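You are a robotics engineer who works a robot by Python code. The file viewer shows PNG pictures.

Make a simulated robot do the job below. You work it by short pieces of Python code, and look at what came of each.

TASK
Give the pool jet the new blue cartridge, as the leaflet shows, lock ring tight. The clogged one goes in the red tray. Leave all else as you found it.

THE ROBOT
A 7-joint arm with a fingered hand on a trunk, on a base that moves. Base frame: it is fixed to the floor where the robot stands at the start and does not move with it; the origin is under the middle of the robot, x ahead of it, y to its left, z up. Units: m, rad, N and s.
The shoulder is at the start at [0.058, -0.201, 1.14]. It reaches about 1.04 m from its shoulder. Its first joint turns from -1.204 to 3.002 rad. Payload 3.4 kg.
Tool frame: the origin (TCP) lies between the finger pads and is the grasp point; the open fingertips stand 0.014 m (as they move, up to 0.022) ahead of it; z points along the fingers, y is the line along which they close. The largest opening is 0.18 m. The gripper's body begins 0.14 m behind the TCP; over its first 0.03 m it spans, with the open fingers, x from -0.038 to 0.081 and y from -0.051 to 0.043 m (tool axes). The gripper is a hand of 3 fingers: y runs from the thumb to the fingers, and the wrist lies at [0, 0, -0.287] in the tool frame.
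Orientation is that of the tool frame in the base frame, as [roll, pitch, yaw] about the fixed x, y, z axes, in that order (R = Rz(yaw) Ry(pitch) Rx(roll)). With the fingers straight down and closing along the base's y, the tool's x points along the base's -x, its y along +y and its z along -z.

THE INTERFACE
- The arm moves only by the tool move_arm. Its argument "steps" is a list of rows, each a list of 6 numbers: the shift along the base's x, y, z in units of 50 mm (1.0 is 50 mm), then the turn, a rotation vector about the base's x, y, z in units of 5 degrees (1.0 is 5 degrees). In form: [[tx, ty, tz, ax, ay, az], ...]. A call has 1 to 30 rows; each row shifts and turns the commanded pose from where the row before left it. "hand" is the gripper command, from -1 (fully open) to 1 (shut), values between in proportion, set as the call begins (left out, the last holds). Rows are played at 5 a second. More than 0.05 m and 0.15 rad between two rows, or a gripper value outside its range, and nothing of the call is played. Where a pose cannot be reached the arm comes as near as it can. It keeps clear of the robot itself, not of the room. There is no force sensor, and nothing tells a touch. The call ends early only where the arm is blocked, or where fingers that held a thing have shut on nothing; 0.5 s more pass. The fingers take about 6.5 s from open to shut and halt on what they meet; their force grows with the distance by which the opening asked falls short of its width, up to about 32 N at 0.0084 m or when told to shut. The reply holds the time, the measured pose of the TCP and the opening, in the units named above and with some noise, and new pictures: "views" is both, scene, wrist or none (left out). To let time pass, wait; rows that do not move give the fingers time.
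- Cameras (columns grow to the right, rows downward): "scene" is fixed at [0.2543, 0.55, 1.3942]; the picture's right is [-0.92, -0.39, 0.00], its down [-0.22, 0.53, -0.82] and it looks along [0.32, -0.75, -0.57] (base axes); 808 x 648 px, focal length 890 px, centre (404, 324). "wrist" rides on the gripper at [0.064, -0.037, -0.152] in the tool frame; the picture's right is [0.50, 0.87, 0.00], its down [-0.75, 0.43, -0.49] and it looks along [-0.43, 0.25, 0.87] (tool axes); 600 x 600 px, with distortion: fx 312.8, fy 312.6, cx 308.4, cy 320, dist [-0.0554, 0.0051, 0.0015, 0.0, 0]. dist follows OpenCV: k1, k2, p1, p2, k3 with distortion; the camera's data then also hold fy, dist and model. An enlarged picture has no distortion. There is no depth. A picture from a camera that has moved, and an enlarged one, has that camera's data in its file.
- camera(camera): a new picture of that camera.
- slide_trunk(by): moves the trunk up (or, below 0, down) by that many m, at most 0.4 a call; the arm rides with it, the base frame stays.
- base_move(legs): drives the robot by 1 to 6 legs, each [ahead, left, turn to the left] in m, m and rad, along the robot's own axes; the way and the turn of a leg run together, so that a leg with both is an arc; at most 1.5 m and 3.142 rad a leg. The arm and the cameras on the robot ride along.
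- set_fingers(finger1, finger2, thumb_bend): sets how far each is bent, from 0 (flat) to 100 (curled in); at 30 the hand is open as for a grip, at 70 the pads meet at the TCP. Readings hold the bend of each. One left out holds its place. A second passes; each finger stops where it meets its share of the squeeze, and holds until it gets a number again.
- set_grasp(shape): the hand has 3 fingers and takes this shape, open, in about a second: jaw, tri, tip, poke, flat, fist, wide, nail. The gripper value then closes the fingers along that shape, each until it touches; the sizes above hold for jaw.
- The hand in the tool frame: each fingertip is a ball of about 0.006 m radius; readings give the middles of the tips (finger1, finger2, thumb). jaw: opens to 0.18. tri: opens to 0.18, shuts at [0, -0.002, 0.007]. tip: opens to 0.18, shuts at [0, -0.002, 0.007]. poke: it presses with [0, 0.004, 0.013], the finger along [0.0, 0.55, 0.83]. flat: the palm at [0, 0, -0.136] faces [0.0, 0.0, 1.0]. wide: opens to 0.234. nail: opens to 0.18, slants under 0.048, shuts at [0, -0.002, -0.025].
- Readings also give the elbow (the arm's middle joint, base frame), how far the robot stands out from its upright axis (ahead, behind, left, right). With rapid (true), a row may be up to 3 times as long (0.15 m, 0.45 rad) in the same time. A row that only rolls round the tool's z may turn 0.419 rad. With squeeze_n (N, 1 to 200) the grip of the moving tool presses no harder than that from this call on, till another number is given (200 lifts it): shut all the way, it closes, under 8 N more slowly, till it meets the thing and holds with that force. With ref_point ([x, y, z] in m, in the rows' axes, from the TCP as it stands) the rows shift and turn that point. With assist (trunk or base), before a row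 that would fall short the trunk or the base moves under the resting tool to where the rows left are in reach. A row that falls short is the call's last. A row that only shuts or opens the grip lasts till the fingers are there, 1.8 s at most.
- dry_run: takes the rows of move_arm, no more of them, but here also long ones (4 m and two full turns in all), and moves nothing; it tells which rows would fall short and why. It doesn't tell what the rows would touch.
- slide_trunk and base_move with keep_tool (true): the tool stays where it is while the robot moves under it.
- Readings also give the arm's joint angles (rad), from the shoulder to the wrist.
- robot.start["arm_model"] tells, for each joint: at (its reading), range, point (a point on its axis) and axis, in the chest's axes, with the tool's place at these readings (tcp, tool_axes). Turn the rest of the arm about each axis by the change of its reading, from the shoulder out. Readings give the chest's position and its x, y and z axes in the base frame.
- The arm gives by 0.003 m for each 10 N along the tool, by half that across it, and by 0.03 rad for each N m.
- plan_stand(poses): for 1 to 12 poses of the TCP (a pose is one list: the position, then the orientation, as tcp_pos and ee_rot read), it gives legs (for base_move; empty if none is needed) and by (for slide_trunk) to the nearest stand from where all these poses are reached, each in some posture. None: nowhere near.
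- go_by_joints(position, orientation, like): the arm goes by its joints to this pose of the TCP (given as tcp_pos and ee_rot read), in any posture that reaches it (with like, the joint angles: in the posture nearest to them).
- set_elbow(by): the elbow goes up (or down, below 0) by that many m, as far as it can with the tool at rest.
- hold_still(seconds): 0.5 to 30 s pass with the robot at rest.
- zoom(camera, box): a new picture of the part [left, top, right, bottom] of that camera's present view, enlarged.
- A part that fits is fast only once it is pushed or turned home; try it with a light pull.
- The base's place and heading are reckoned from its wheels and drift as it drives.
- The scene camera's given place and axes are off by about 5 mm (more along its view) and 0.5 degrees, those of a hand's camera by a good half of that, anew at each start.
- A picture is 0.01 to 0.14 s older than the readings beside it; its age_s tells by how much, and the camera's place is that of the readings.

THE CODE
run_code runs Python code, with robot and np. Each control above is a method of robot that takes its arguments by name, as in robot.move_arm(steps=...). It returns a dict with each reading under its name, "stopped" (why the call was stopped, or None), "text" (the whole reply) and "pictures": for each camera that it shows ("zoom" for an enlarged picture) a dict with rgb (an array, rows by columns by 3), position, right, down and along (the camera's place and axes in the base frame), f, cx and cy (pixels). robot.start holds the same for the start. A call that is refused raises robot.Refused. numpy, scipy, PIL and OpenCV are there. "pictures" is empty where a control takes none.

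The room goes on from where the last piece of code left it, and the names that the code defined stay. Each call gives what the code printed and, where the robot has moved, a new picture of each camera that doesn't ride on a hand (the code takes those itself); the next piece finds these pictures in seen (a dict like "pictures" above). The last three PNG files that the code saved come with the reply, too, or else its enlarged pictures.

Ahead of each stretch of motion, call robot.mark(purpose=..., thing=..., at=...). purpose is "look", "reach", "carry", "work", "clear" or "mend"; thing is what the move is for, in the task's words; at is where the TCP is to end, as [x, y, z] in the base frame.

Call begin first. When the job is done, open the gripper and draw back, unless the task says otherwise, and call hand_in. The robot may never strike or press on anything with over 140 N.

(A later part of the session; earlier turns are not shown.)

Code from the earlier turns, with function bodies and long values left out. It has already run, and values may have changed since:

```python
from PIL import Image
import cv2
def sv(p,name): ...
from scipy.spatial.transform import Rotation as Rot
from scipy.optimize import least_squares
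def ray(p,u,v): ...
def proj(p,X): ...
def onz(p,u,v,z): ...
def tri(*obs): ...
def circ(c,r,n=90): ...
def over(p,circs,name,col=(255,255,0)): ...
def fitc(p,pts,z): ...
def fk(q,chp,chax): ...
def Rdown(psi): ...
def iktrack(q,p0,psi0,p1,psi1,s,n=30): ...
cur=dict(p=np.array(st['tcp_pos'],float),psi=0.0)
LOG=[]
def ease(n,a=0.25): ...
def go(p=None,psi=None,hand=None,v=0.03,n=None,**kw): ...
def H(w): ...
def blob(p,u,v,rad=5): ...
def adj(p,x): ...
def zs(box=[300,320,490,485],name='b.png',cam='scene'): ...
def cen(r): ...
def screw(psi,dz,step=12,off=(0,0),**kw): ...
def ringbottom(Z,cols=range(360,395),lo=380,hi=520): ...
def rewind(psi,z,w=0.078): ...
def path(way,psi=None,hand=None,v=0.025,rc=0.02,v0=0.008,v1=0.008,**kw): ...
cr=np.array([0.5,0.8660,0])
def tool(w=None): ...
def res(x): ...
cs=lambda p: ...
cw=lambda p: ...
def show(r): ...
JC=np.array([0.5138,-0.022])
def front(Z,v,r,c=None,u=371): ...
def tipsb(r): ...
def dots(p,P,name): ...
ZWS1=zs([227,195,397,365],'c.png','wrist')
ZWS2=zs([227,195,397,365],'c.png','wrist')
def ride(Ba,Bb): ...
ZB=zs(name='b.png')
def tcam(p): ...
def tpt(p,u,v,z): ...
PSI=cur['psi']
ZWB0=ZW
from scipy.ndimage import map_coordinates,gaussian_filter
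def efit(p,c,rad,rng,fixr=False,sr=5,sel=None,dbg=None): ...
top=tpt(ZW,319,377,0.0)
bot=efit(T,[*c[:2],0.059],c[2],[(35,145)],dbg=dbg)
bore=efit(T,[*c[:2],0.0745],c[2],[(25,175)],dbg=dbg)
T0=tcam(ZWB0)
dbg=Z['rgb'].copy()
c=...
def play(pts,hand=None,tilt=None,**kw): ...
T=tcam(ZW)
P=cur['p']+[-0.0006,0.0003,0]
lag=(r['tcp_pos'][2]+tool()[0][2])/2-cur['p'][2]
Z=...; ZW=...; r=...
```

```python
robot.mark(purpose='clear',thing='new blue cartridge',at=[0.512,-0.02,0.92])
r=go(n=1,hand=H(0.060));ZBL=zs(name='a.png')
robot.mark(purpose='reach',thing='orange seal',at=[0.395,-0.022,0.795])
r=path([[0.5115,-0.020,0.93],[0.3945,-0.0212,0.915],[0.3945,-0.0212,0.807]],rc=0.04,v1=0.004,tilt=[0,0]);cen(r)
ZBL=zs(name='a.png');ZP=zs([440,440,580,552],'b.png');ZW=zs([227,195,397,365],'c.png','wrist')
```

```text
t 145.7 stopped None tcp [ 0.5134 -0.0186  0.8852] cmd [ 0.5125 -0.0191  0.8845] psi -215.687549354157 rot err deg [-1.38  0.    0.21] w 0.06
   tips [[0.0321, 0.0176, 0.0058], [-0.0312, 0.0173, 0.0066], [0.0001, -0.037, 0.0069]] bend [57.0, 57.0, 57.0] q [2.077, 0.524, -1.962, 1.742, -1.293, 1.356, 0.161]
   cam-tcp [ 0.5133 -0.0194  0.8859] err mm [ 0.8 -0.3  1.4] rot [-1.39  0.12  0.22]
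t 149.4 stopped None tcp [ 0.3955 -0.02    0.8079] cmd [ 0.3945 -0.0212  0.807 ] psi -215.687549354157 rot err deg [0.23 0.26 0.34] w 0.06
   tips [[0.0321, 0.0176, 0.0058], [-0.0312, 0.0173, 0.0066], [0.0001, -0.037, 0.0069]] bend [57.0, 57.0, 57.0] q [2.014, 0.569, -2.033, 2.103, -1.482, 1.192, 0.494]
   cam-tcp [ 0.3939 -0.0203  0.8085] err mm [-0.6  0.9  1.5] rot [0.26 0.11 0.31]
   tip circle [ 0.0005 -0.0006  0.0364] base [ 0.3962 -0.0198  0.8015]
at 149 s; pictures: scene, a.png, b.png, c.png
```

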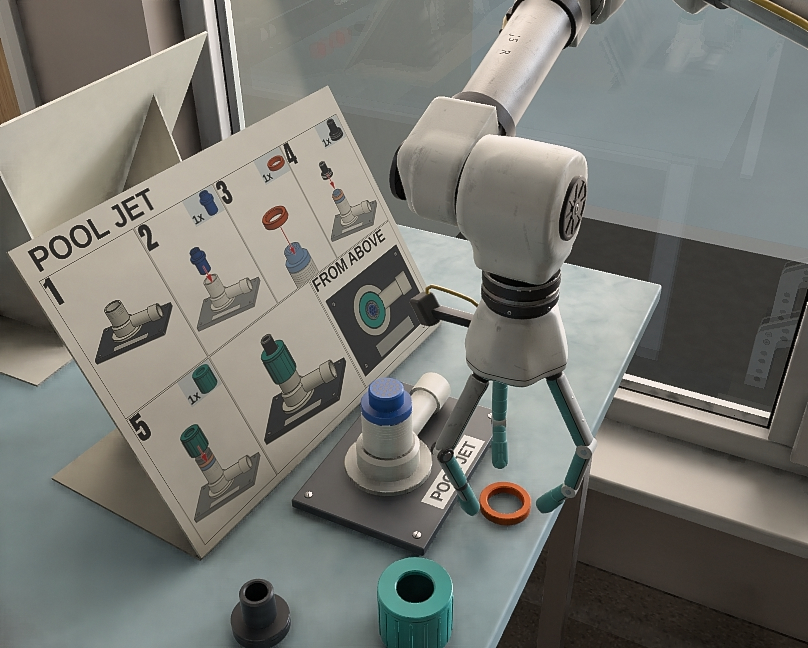

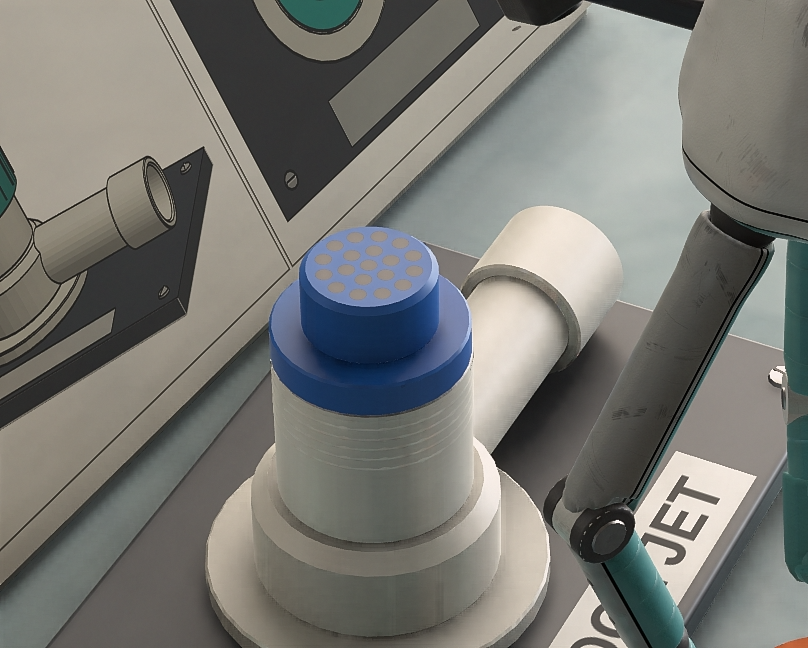

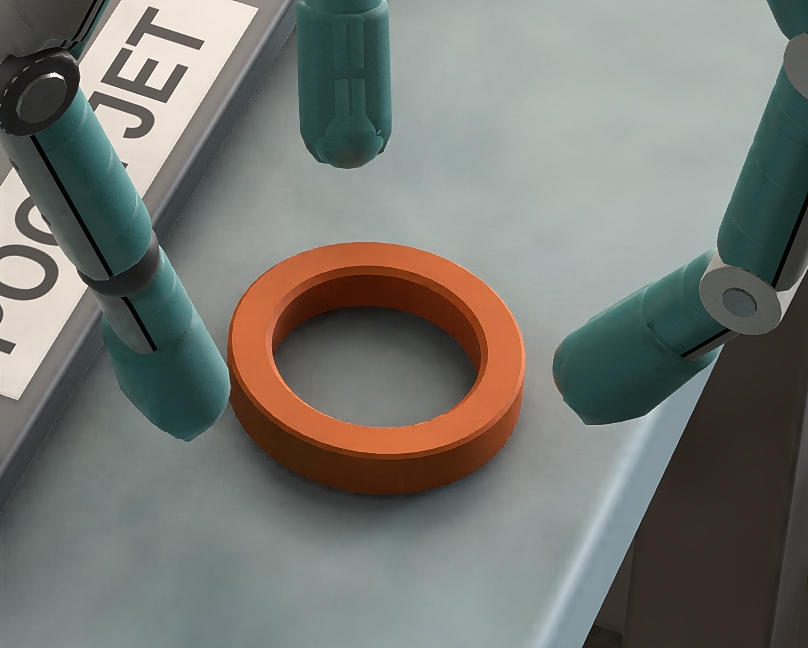

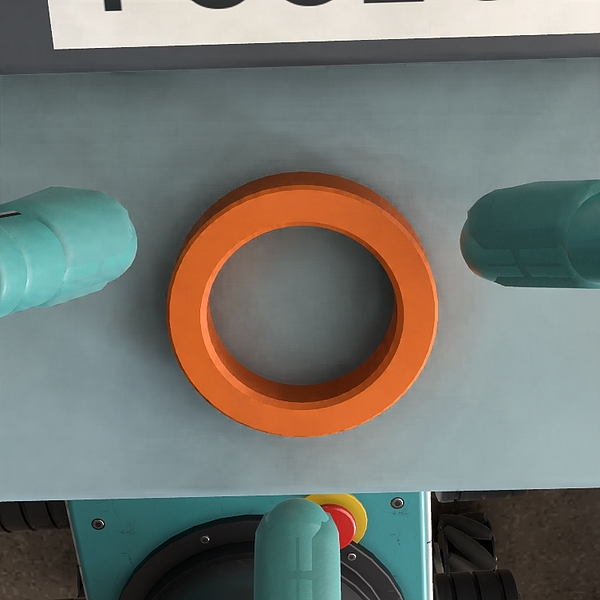

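```python
def sealfit(Zw,z,uv):
    T=tcam(Zw);return efit(T,tpt(Zw,*uv,z),0.0238,[(185,250),(290,355)],sr=8)
print('ref',sealfit(ZWS1,0.0055,(297,347)),sealfit(ZWS2,0.0065,(297,345)))
for z in (0.018,0.019,0.020): print(sealfit(ZW,z,(302,311)))
```

```text
ref (array([-0.0009, -0.    ,  0.0055]), 0.02312, 0.1) (array([-0.0019, -0.0001,  0.0065]), 0.02327, 0.05)
(array([0.0003, 0.0005, 0.018 ]), 0.02261, 0.12)
(array([-0.0001,  0.0007,  0.019 ]), 0.0227, 0.11)
(array([-0.0004,  0.001 ,  0.02  ]), 0.02289, 0.12)
at 149 s; pictures: none, as the robot has not moved
```

```python
r=go([0.3947,-0.0222,0.7945],v=0.005)
r=go(n=1,hand=1,squeeze_n=6);cen(r);ZP=zs([440,440,580,552],'b.png');ZW=zs([227,195,397,365],'c.png','wrist');print(sealfit(ZW,0.006,(297,347)))
```

```text
t 150.3 stopped None tcp [ 0.3948 -0.0203  0.7955] cmd [ 0.3947 -0.0222  0.7945] psi -215.687549354157 rot err deg [0.23 0.26 0.34] w 0.06
   tips [[0.0321, 0.0176, 0.0058], [-0.0312, 0.0173, 0.0066], [0.0001, -0.037, 0.0069]] bend [57.0, 57.0, 57.0] q [1.991, 0.564, -2.044, 2.098, -1.51, 1.18, 0.501]
   cam-tcp [ 0.3941 -0.0217  0.7975] err mm [-0.6  0.5  3. ] rot [0.25 0.1  0.29]
t 151.7 stopped None tcp [ 0.3946 -0.0203  0.7954] cmd [ 0.3947 -0.0222  0.7945] psi -215.687549354157 rot err deg [0.23 0.26 0.34] w 0.0432
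   tips [[0.0256, 0.0147, 0.0073], [-0.0226, 0.0142, 0.0072], [0.0003, -0.0261, 0.0053]] bend [60.0, 61.0, 61.0] q [1.991, 0.564, -2.044, 2.098, -1.51, 1.178, 0.501]
   cam-tcp [ 0.3939 -0.0217  0.7974] err mm [-0.8  0.5  2.9] rot [0.26 0.1  0.3 ]
   tip circle [0.0016 0.0013 0.0274] base [ 0.3951 -0.0223  0.7888]
(array([0.0002, 0.0009, 0.006 ]), 0.02285, 0.09)
at 152 s; pictures: scene, b.png, c.png
```

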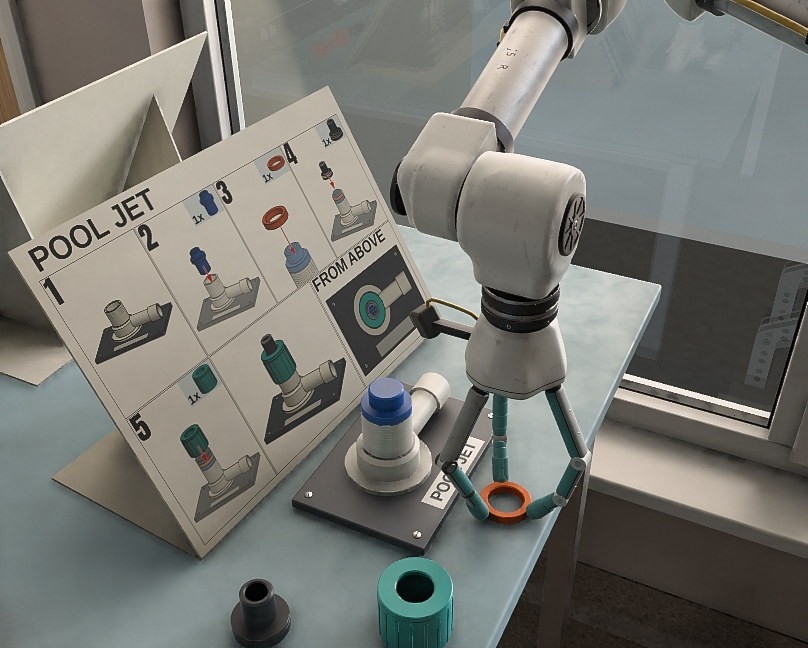

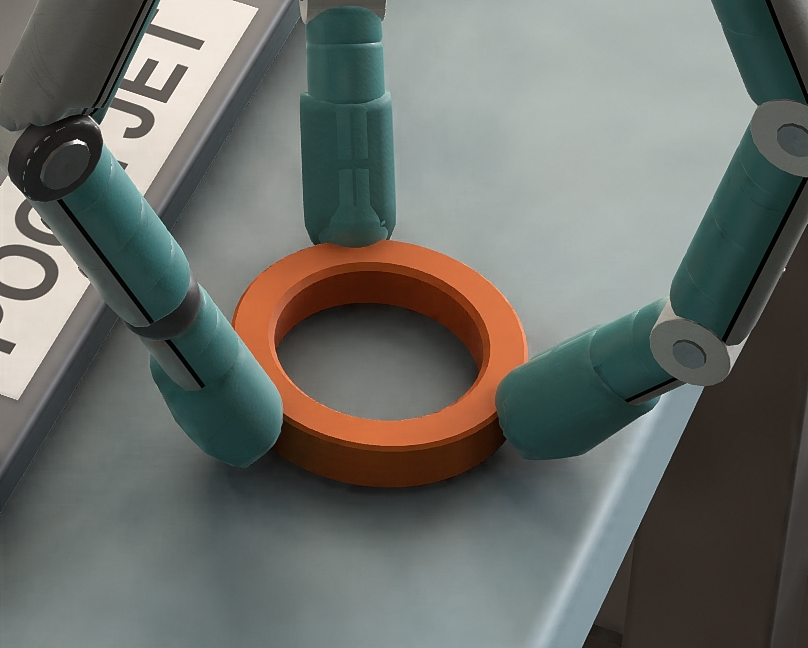

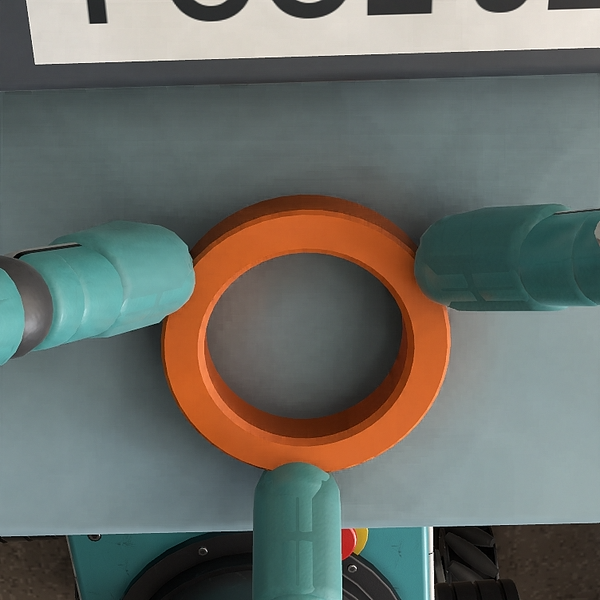

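```python
robot.mark(purpose='carry',thing='orange seal',at=[0.511,-0.021,0.886])
r=path([[0.3947,-0.0222,0.92],[0.511,-0.021,0.93],[0.511,-0.021,0.906]],rc=0.045,v0=0.004,v1=0.004);cen(r)
Z=zs(name='b.png');ZW=zs([227,195,397,365],'c.png','wrist');print(sealfit(ZW,0.0065,(305,342)))
```

```text
t 155.8 stopped None tcp [ 0.5121 -0.022   0.9076] cmd [ 0.511 -0.021  0.906] psi -215.687549354157 rot err deg [0.14 0.04 0.34] w 0.0421
   tips [[0.0237, 0.0136, 0.0067], [-0.0226, 0.0142, 0.0072], [-0.0009, -0.0264, 0.0072]] bend [60.0, 61.0, 61.0] q [2.098, 0.555, -1.939, 1.751, -1.265, 1.372, 0.14]
   cam-tcp [ 0.5096 -0.0225  0.9083] err mm [-1.4 -1.5  2.3] rot [0.05 0.13 0.31]
   tip circle [0.0004 0.0004 0.0268] base [ 0.5122 -0.0225  0.9006]
(array([0.    , 0.0012, 0.0065]), 0.02307, 0.14)
at 156 s; pictures: scene, b.png, c.png
```

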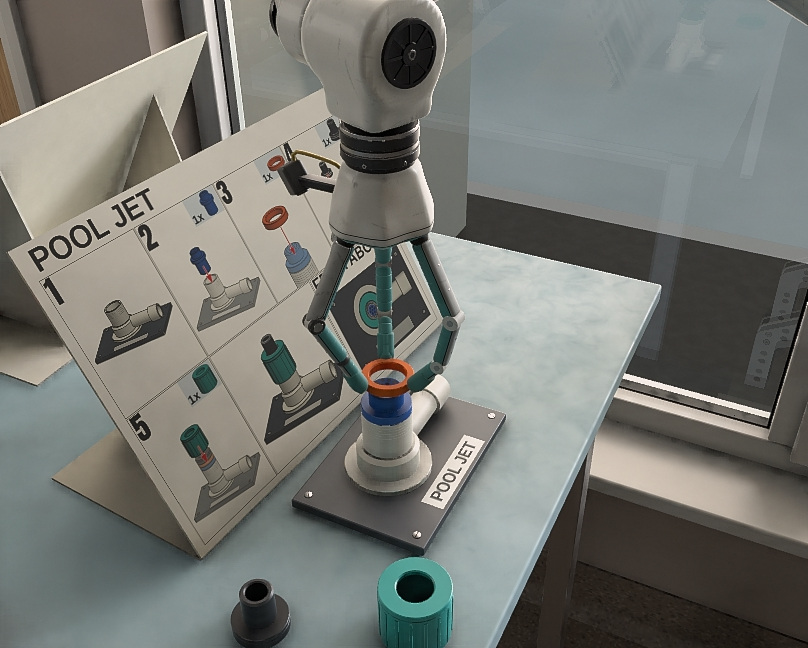

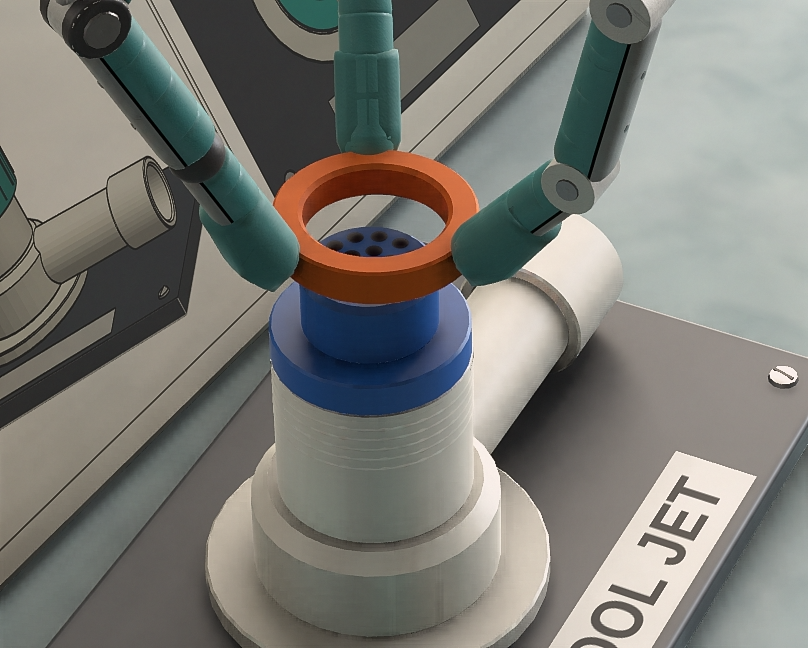

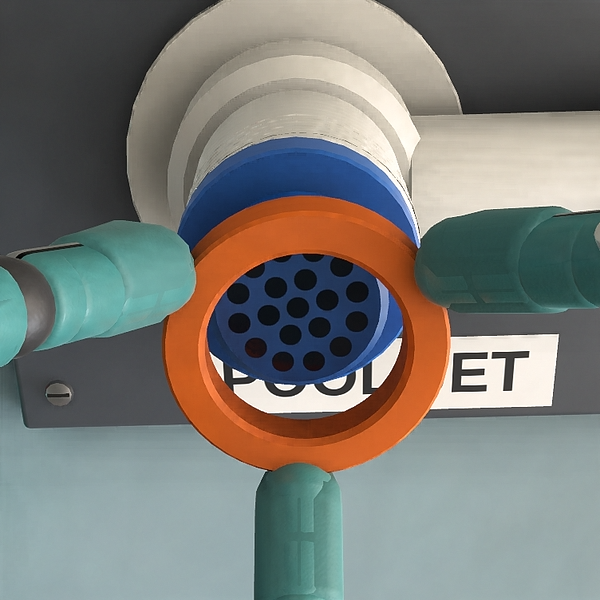

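```python
ct=tpt(ZW,298,307,0.0222);sl=sealfit(ZW,0.0065,(305,342))[0];dw=Rdown(PSI).apply([*(ct-sl)[:2],0]);print(ct,dw)
ds=onz(cs(Z),369.5,265,0.8855)-onz(cs(Z),376.5,211,0.901);print(ds)
def fuse(dw,ds):
    a=Rdown(cur['psi']).apply(cr)[:2];b=np.array([0.912,0.41]);return np.linalg.solve(np.array([a,b]),[a@dw[:2],b@ds[:2]])
d=fuse(dw,ds);print(d)
assert np.linalg.norm(d)<0.003
P=cur['p']+[*d,0]
r=play([(P+[0,0,-x],PSI) for x in (0.001,0.002,0.004,0.007,0.010,0.013,0.016,0.019,0.021,0.022)]);cen(r)
Z=zs(name='b.png');ZW=zs([227,195,397,365],'c.png','wrist')
```

```text
[ 0.0009 -0.0006  0.0222] [ 0.0017  0.001  -0.    ]
[ 0.0017  0.0008 -0.0155]
[0.0016 0.001 ]
t 158.0 stopped None tcp [ 0.5135 -0.0211  0.8837] cmd [ 0.5126 -0.02    0.884 ] psi -215.687549354157 rot err deg [0.14 0.04 0.34] w 0.042
   tips [[0.0237, 0.0136, 0.0067], [-0.0239, 0.0142, 0.0074], [-0.0009, -0.0264, 0.0072]] bend [60.0, 61.0, 61.0] q [2.063, 0.546, -1.951, 1.749, -1.297, 1.342, 0.148]
   cam-tcp [ 0.5119 -0.02    0.885 ] err mm [-0.7  0.   1. ] rot [0.05 0.06 0.31]
   tip circle [-0.0003  0.0008  0.0272] base [ 0.5128 -0.0216  0.8766]
at 158 s; pictures: scene, b.png, c.png
```

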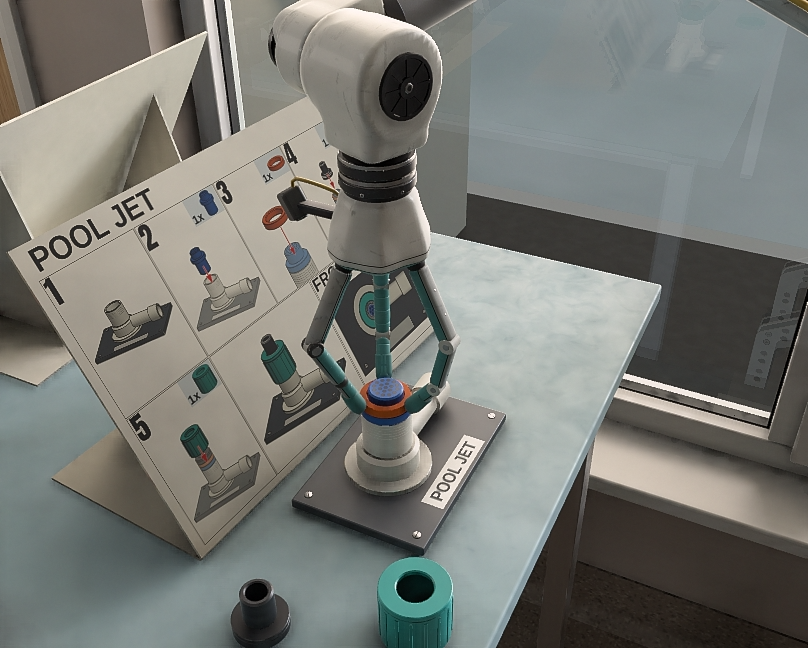

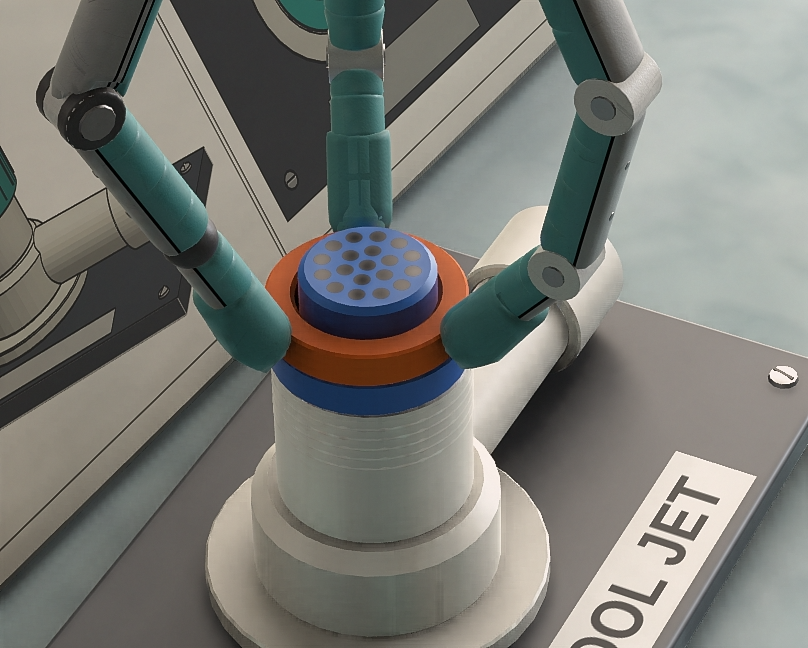

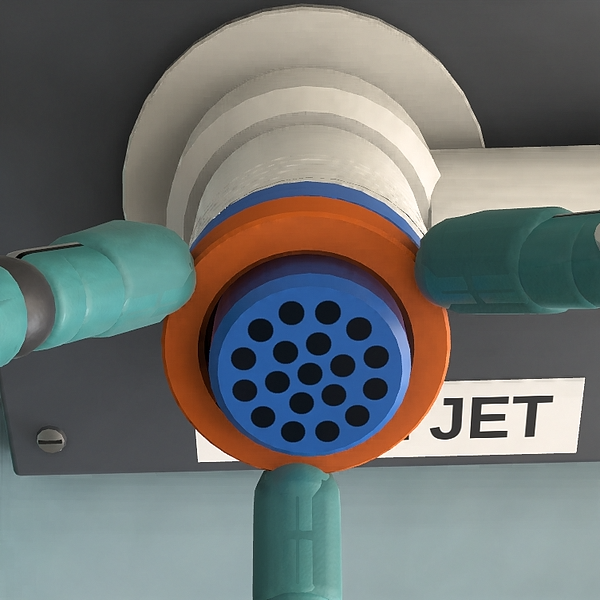

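```python
r=go(cur['p']+[-0.0005,-0.0009,0],n=1)
robot.mark(purpose='clear',thing='orange seal',at=[0.512,-0.02,0.92])
r=go(n=1,hand=H(0.058));JS=cur['p'].copy()
robot.mark(purpose='reach',thing='nozzle',at=[0.536,0.176,0.812])
r=path([[JS[0],JS[1],0.93],[0.5357,0.176,0.89],[0.5357,0.176,0.825]],rc=0.035,v1=0.004);cen(r)
ZJ3=zs(name='a.png');ZP=zs([180,510,352,648],'b.png');ZW=zs([247,215,377,345],'c.png','wrist')
```

```text
t 158.5 stopped None tcp [ 0.5133 -0.0213  0.8837] cmd [ 0.5121 -0.0209  0.884 ] psi -215.687549354157 rot err deg [0.14 0.04 0.34] w 0.042
   tips [[0.0237, 0.0136, 0.0067], [-0.0239, 0.0142, 0.0074], [-0.0009, -0.0264, 0.0072]] bend [60.0, 61.0, 61.0] q [2.063, 0.548, -1.951, 1.749, -1.297, 1.342, 0.148]
   cam-tcp [ 0.5117 -0.0202  0.885 ] err mm [-0.4  0.7  1. ] rot [0.04 0.06 0.32]
t 159.6 stopped None tcp [ 0.5117 -0.021   0.8856] cmd [ 0.5121 -0.0209  0.884 ] psi -215.687549354157 rot err deg [0.14 0.04 0.34] w 0.0578
   tips [[0.03, 0.0167, 0.0071], [-0.03, 0.0175, 0.0064], [0.0006, -0.0349, 0.0077]] bend [57.0, 57.0, 57.0] q [2.063, 0.55, -1.951, 1.752, -1.299, 1.34, 0.148]
   cam-tcp [ 0.5119 -0.022   0.8847] err mm [-0.2 -1.1  0.7] rot [0.05 0.12 0.25]
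t 164.0 stopped None tcp [0.5357 0.1753 0.8257] cmd [0.5357 0.176  0.825 ] psi -215.687549354157 rot err deg [0.14 0.04 0.34] w 0.0583
   tips [[0.03, 0.0167, 0.0071], [-0.03, 0.0175, 0.0064], [0.0006, -0.0349, 0.0077]] bend [57.0, 57.0, 57.0] q [1.92, 0.044, -1.946, 1.332, -1.262, 1.278, 0.239]
   cam-tcp [0.5346 0.1747 0.827 ] err mm [-1.1 -1.3  2. ] rot [0.14 0.07 0.31]
   tip circle [-0.0002 -0.0003  0.0347] base [0.5357 0.1757 0.8186]
at 164 s; pictures: scene, a.png, b.png, c.png
```

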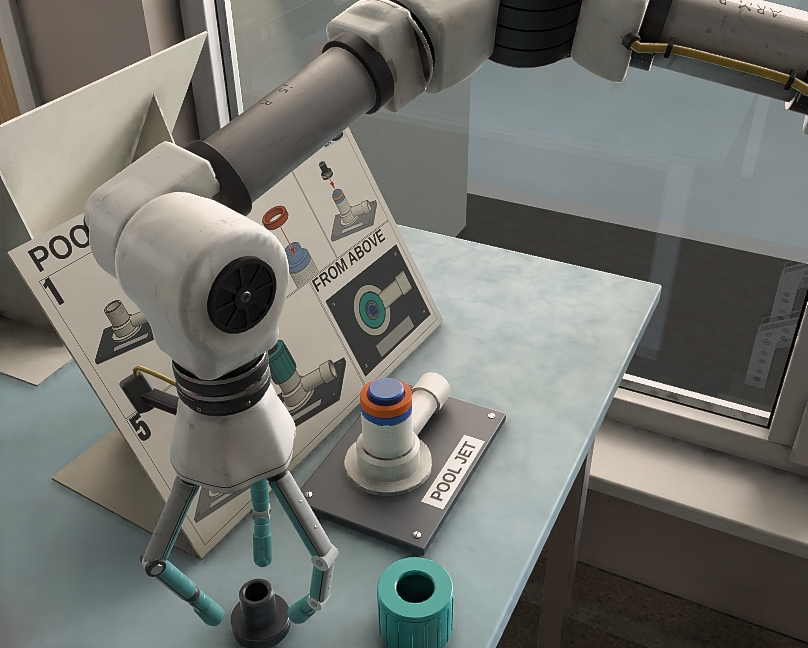

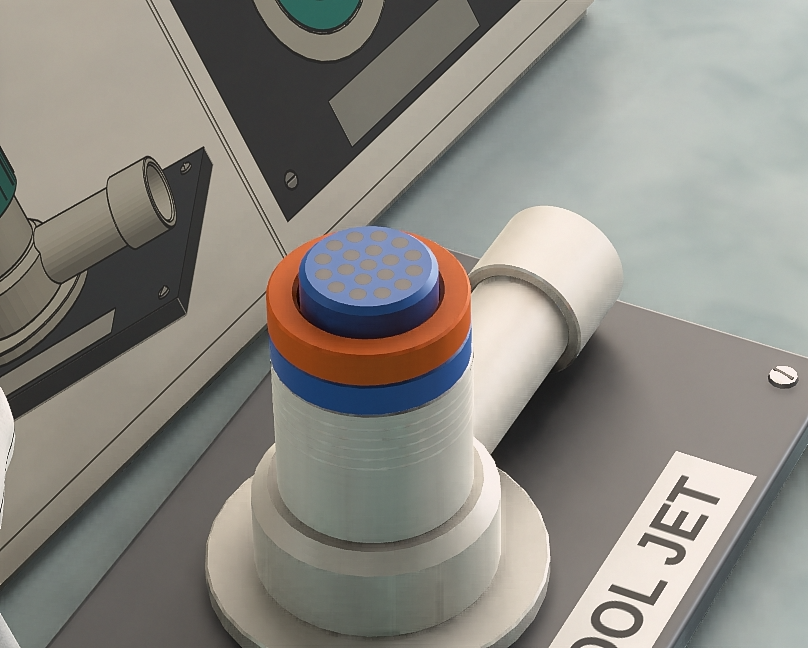

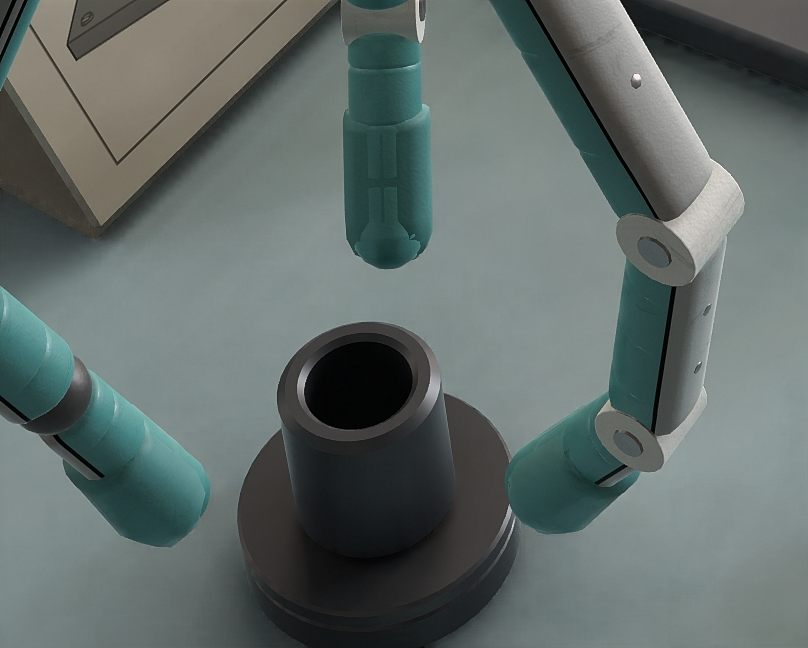

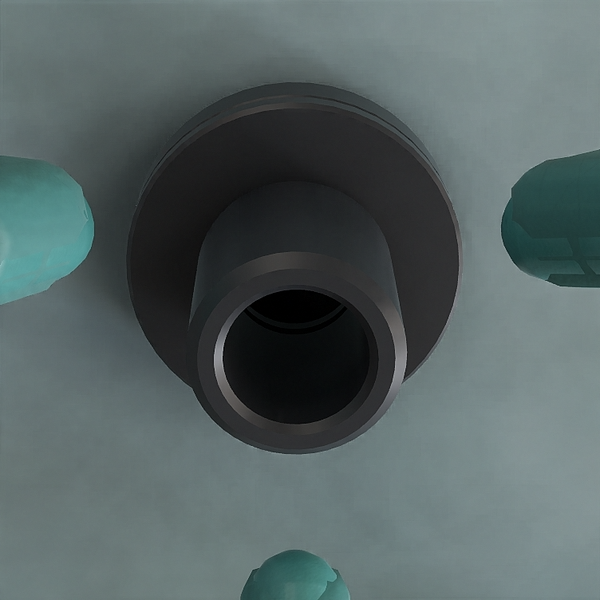

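```python
o=tpt(ZW,297,355,0.0075);d=Rdown(PSI).apply([o[0]+0.0007,o[1]-0.0005,0]);print(o,d)
r=go([0.5357+d[0],0.176+d[1],0.8105],hand=H(0.042),v=0.005);ZWa=zs([247,215,377,345],'a.png','wrist')
r=go(n=1,hand=1,squeeze_n=6);cen(r);ZP=zs([180,510,352,648],'b.png');ZW=zs([247,215,377,345],'c.png','wrist')
```

```text
[ 0.0005 -0.0007  0.0075] [ 0.0017  0.0002 -0.    ]
t 165.4 stopped None tcp [0.5387 0.176  0.81  ] cmd [0.5374 0.1762 0.8105] psi -215.687549354157 rot err deg [0.14 0.04 0.34] w 0.0426
   tips [[0.0247, 0.0144, 0.0068], [-0.0243, 0.014, 0.0078], [0.0003, -0.0273, 0.0066]] bend [61.0, 61.0, 60.0] q [1.897, 0.037, -1.958, 1.318, -1.276, 1.26, 0.236]
   cam-tcp [0.5364 0.1761 0.811 ] err mm [-1.  -0.1  0.5] rot [0.09 0.05 0.3 ]
t 166.9 stopped None tcp [0.5386 0.1757 0.8096] cmd [0.5374 0.1762 0.8105] psi -215.687549354157 rot err deg [0.14 0.04 0.34] w 0.0241
   tips [[0.0142, 0.008, 0.0073], [-0.0146, 0.0094, 0.007], [0.0004, -0.0181, 0.0068]] bend [66.0, 65.0, 64.0] q [1.897, 0.037, -1.958, 1.319, -1.276, 1.26, 0.236]
   cam-tcp [0.5363 0.1759 0.8106] err mm [-1.  -0.4  0.1] rot [0.09 0.06 0.29]
   tip circle [-0.0007 -0.0008  0.0173] base [0.5385 0.1768 0.8026]
at 167 s; pictures: scene, a.png, b.png, c.png
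```

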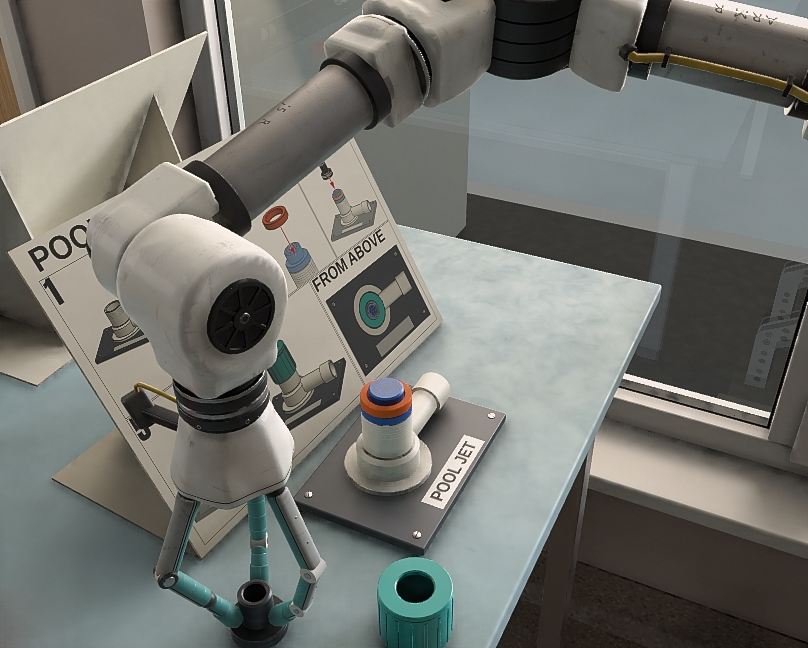

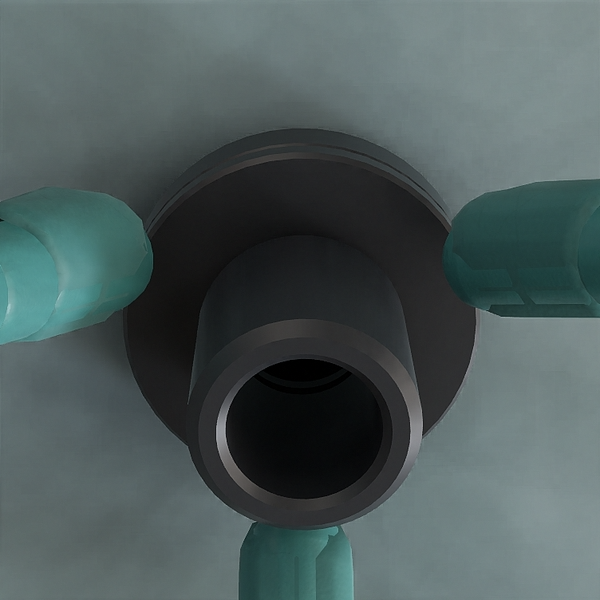

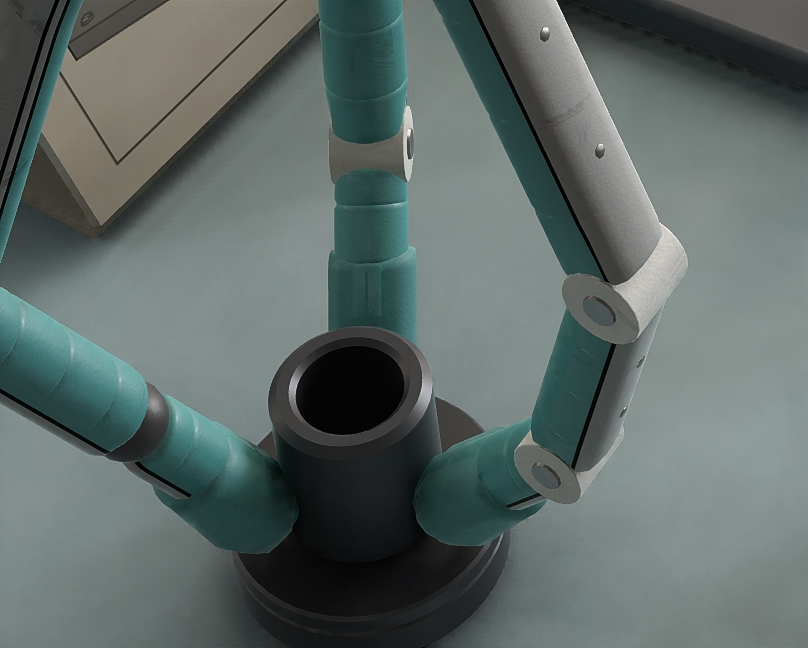

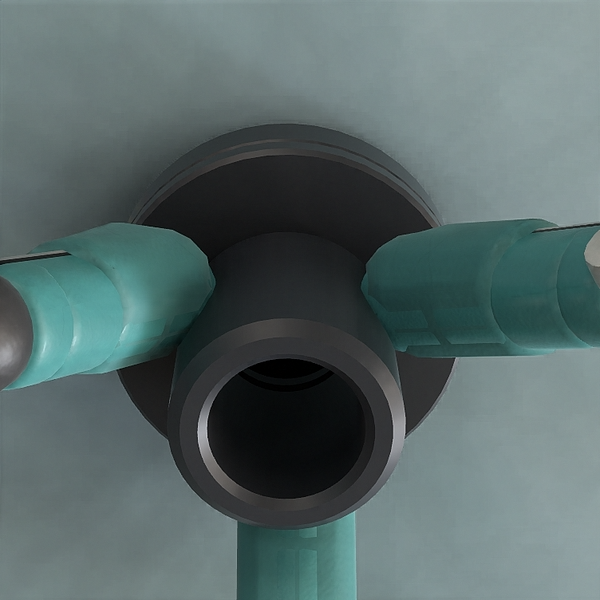

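```python
robot.mark(purpose='carry',thing='nozzle',at=[0.5117,-0.0244,0.91])
p=cur['p']
r=path([[p[0],p[1],0.90],[0.514,0.0,0.945],[0.5117,-0.0242,0.945],[0.5117,-0.0242,0.920]],rc=0.04,v0=0.005,v1=0.004);cen(r)
Z=zs(name='b.png');ZW=zs([247,215,377,345],'c.png','wrist')
```

```text
t 171.4 stopped None tcp [ 0.5113 -0.0248  0.9203] cmd [ 0.5117 -0.0242  0.92  ] psi -215.687549354157 rot err deg [-0.08  0.34  0.28] w 0.0241
   tips [[0.0142, 0.008, 0.0073], [-0.0146, 0.0094, 0.007], [0.0004, -0.0181, 0.0068]] bend [66.0, 65.0, 64.0] q [2.103, 0.562, -1.925, 1.742, -1.253, 1.396, 0.127]
   cam-tcp [ 0.5105 -0.0253  0.9191] err mm [-1.2 -1.1 -0.9] rot [-0.01  0.45  0.27]
   tip circle [-0.0007 -0.0008  0.0173] base [ 0.5112 -0.0237  0.9133]
at 171 s; pictures: scene, b.png, c.png
```

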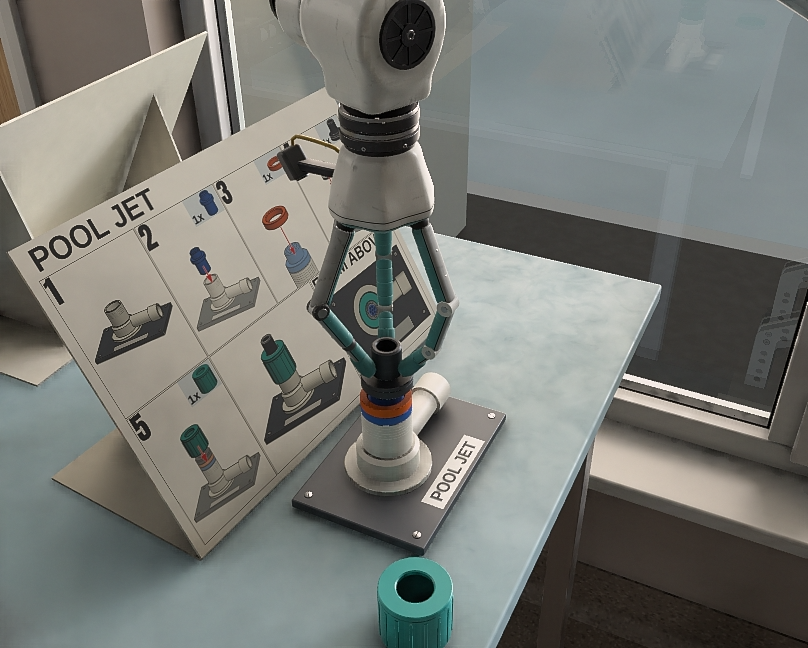

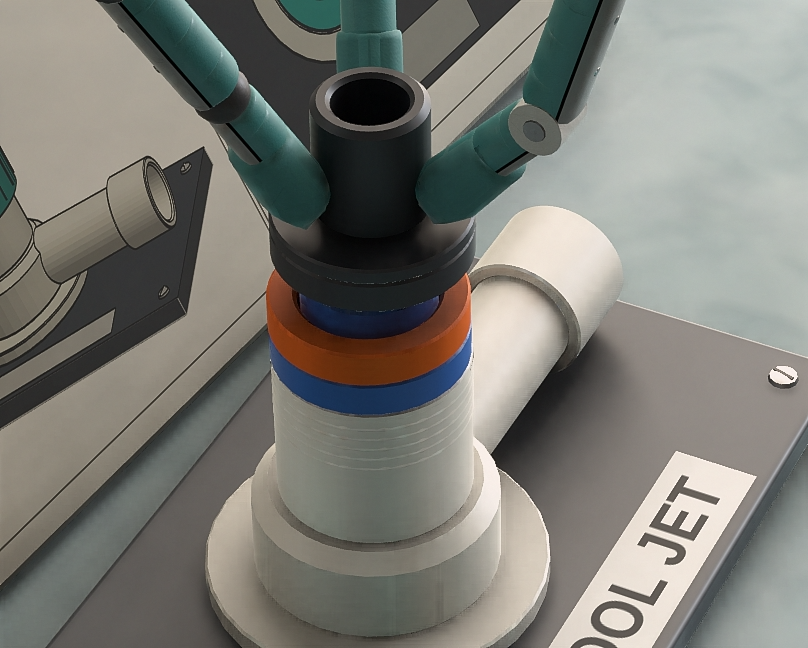

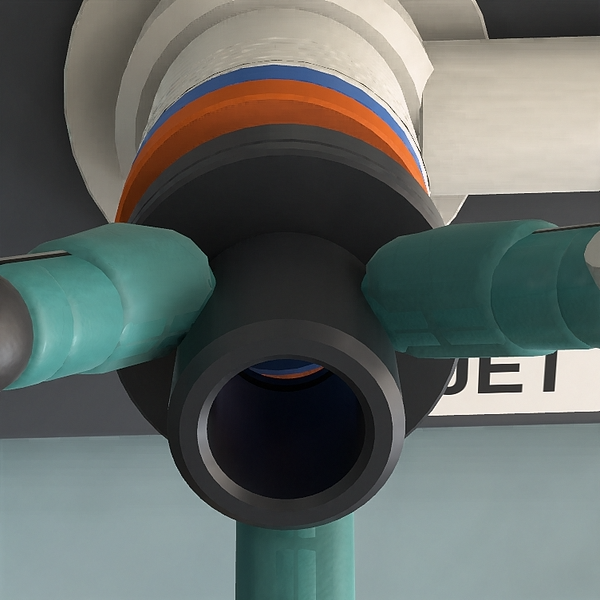

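```python
T=tcam(ZW);dbg=ZW['rgb'].copy()
c=fitc(T,[(147,193),(200,142),(285,123),(370,145),(425,195)],0.029)[0];nb=efit(T,[*c[:2],0.029],c[2],[(35,145)],dbg=dbg);print('noz',nb)
c=fitc(T,[(150,128),(200,82),(281,65),(360,91),(408,140)],0.058)[0];cb=efit(T,[*c[:2],0.058],c[2],[(35,145)],dbg=dbg);print('cart',cb)
Image.fromarray(dbg).save('a.png')
dw=Rdown(PSI).apply([*(cb[0]-nb[0])[:2],0]);ds=onz(cs(Z),369.5,265,0.8855)-onz(cs(Z),373,250,0.89);d=fuse(dw,ds);print(dw,ds,d)
assert np.linalg.norm(d)<0.002
P=cur['p']+[*d,0]
r=play([(P+[0,0,-x],PSI) for x in (0.001,0.003,0.005,0.007,0.009,0.0105,0.0112)]);cen(r)
Z=zs(name='b.png');ZW=zs([247,215,377,345],'c.png','wrist')
```

```text
noz (array([-0.0007, -0.0015,  0.029 ]), 0.02368, 0.06)
cart (array([-0.0006, -0.0032,  0.058 ]), 0.02349, 0.05)
[ 0.0011  0.0012 -0.    ] [ 0.0009  0.0002 -0.0045] [0.0004 0.0013]
t 172.8 stopped None tcp [ 0.5106 -0.0234  0.9091] cmd [ 0.5121 -0.0229  0.9088] psi -215.687549354157 rot err deg [0.13 0.33 0.28] w 0.0236
   tips [[0.0147, 0.0078, 0.0083], [-0.0146, 0.0094, 0.007], [0.0004, -0.0181, 0.0068]] bend [66.0, 65.0, 64.0] q [2.087, 0.559, -1.93, 1.742, -1.265, 1.382, 0.133]
   cam-tcp [ 0.5115 -0.023   0.9096] err mm [-0.6 -0.   0.8] rot [0.06 0.42 0.38]
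   tip circle [-0.0005 -0.0007  0.0174] base [ 0.5106 -0.0225  0.9017]
at 173 s; pictures: scene, a.png, b.png, c.png
```

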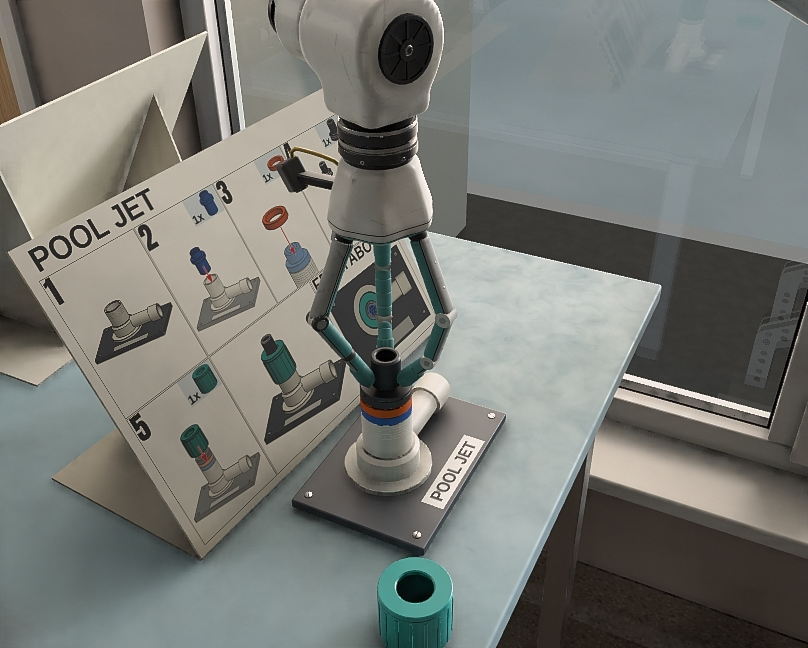

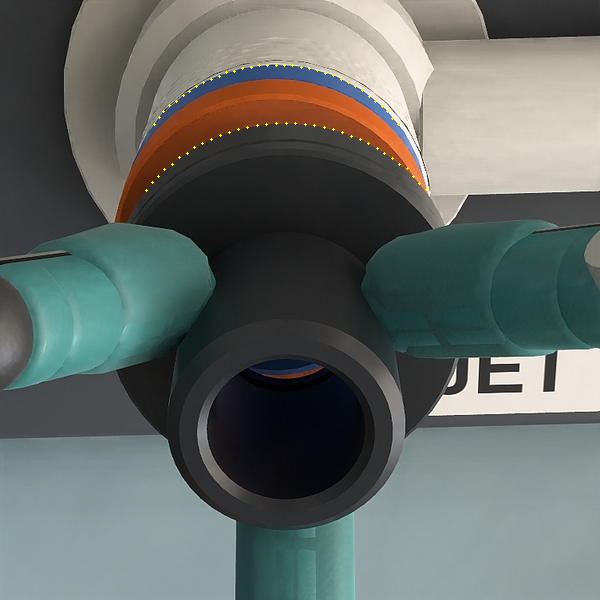

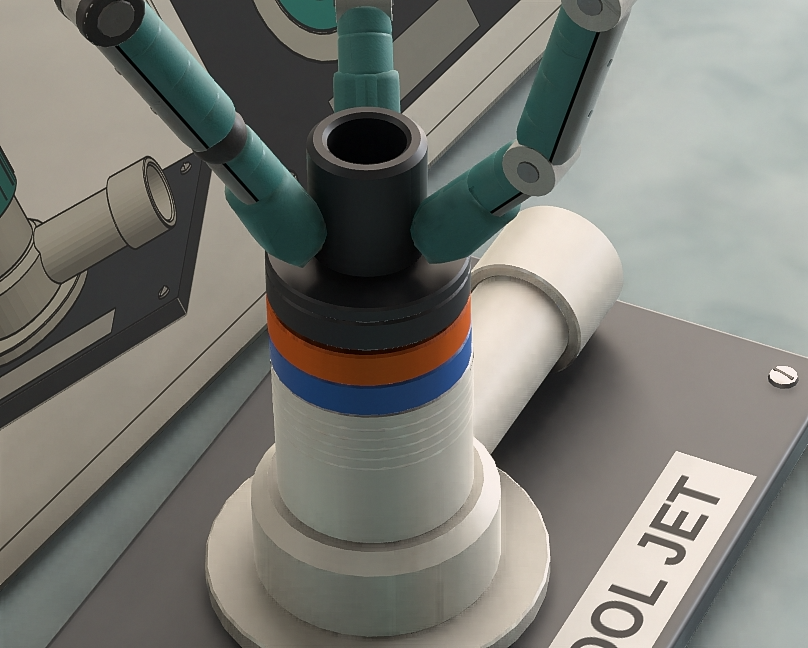

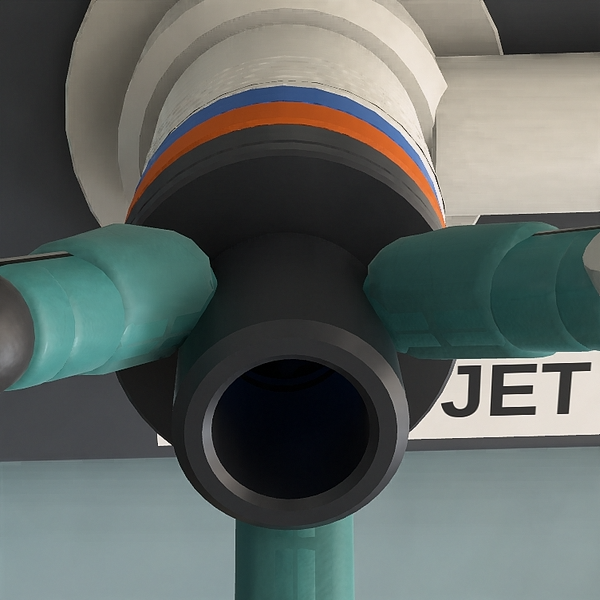

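```python
robot.mark(purpose='clear',thing='nozzle',at=[0.512,-0.023,0.95])
r=go(n=1,hand=H(0.045));JN=cur['p'].copy();ZJ4=zs(name='a.png')
robot.mark(purpose='reach',thing='lock ring',at=[0.421,0.13,0.811])
r=path([[JN[0],JN[1],0.965],[0.4212,0.1302,0.91],[0.4212,0.1302,0.825]],hand=H(0.078),rc=0.03,v1=0.005);cen(r)
ZP=zs([320,500,504,648],'b.png');ZW=zs([234,215,394,375],'c.png','wrist')
```

```text
t 174.0 stopped None tcp [ 0.5123 -0.0236  0.9088] cmd [ 0.5121 -0.0229  0.9088] psi -215.687549354157 rot err deg [0.13 0.33 0.28] w 0.0444
   tips [[0.0255, 0.0139, 0.0078], [-0.0248, 0.0136, 0.0079], [0.0001, -0.0285, 0.0075]] bend [60.0, 60.0, 60.0] q [2.086, 0.559, -1.93, 1.742, -1.267, 1.382, 0.133]
   cam-tcp [ 0.5115 -0.0232  0.909 ] err mm [-0.6 -0.3  0.2] rot [0.04 0.41 0.39]
t 178.0 stopped None tcp [0.4209 0.1294 0.8248] cmd [0.4212 0.1302 0.825 ] psi -215.687549354157 rot err deg [0.13 0.33 0.28] w 0.0776
   tips [[0.0393, 0.0228, 0.0068], [-0.039, 0.0233, 0.0084], [0.0002, -0.045, 0.0072]] bend [53.0, 53.0, 53.0] q [2.002, 0.168, -1.96, 1.777, -1.326, 1.194, 0.541]
   cam-tcp [0.4202 0.13   0.8253] err mm [-1.  -0.2  0.3] rot [0.11 0.51 0.22]
   tip circle [0.     0.0003 0.0453] base [0.4207 0.1292 0.8173]
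at 178 s; pictures: scene, a.png, b.png, c.png
```

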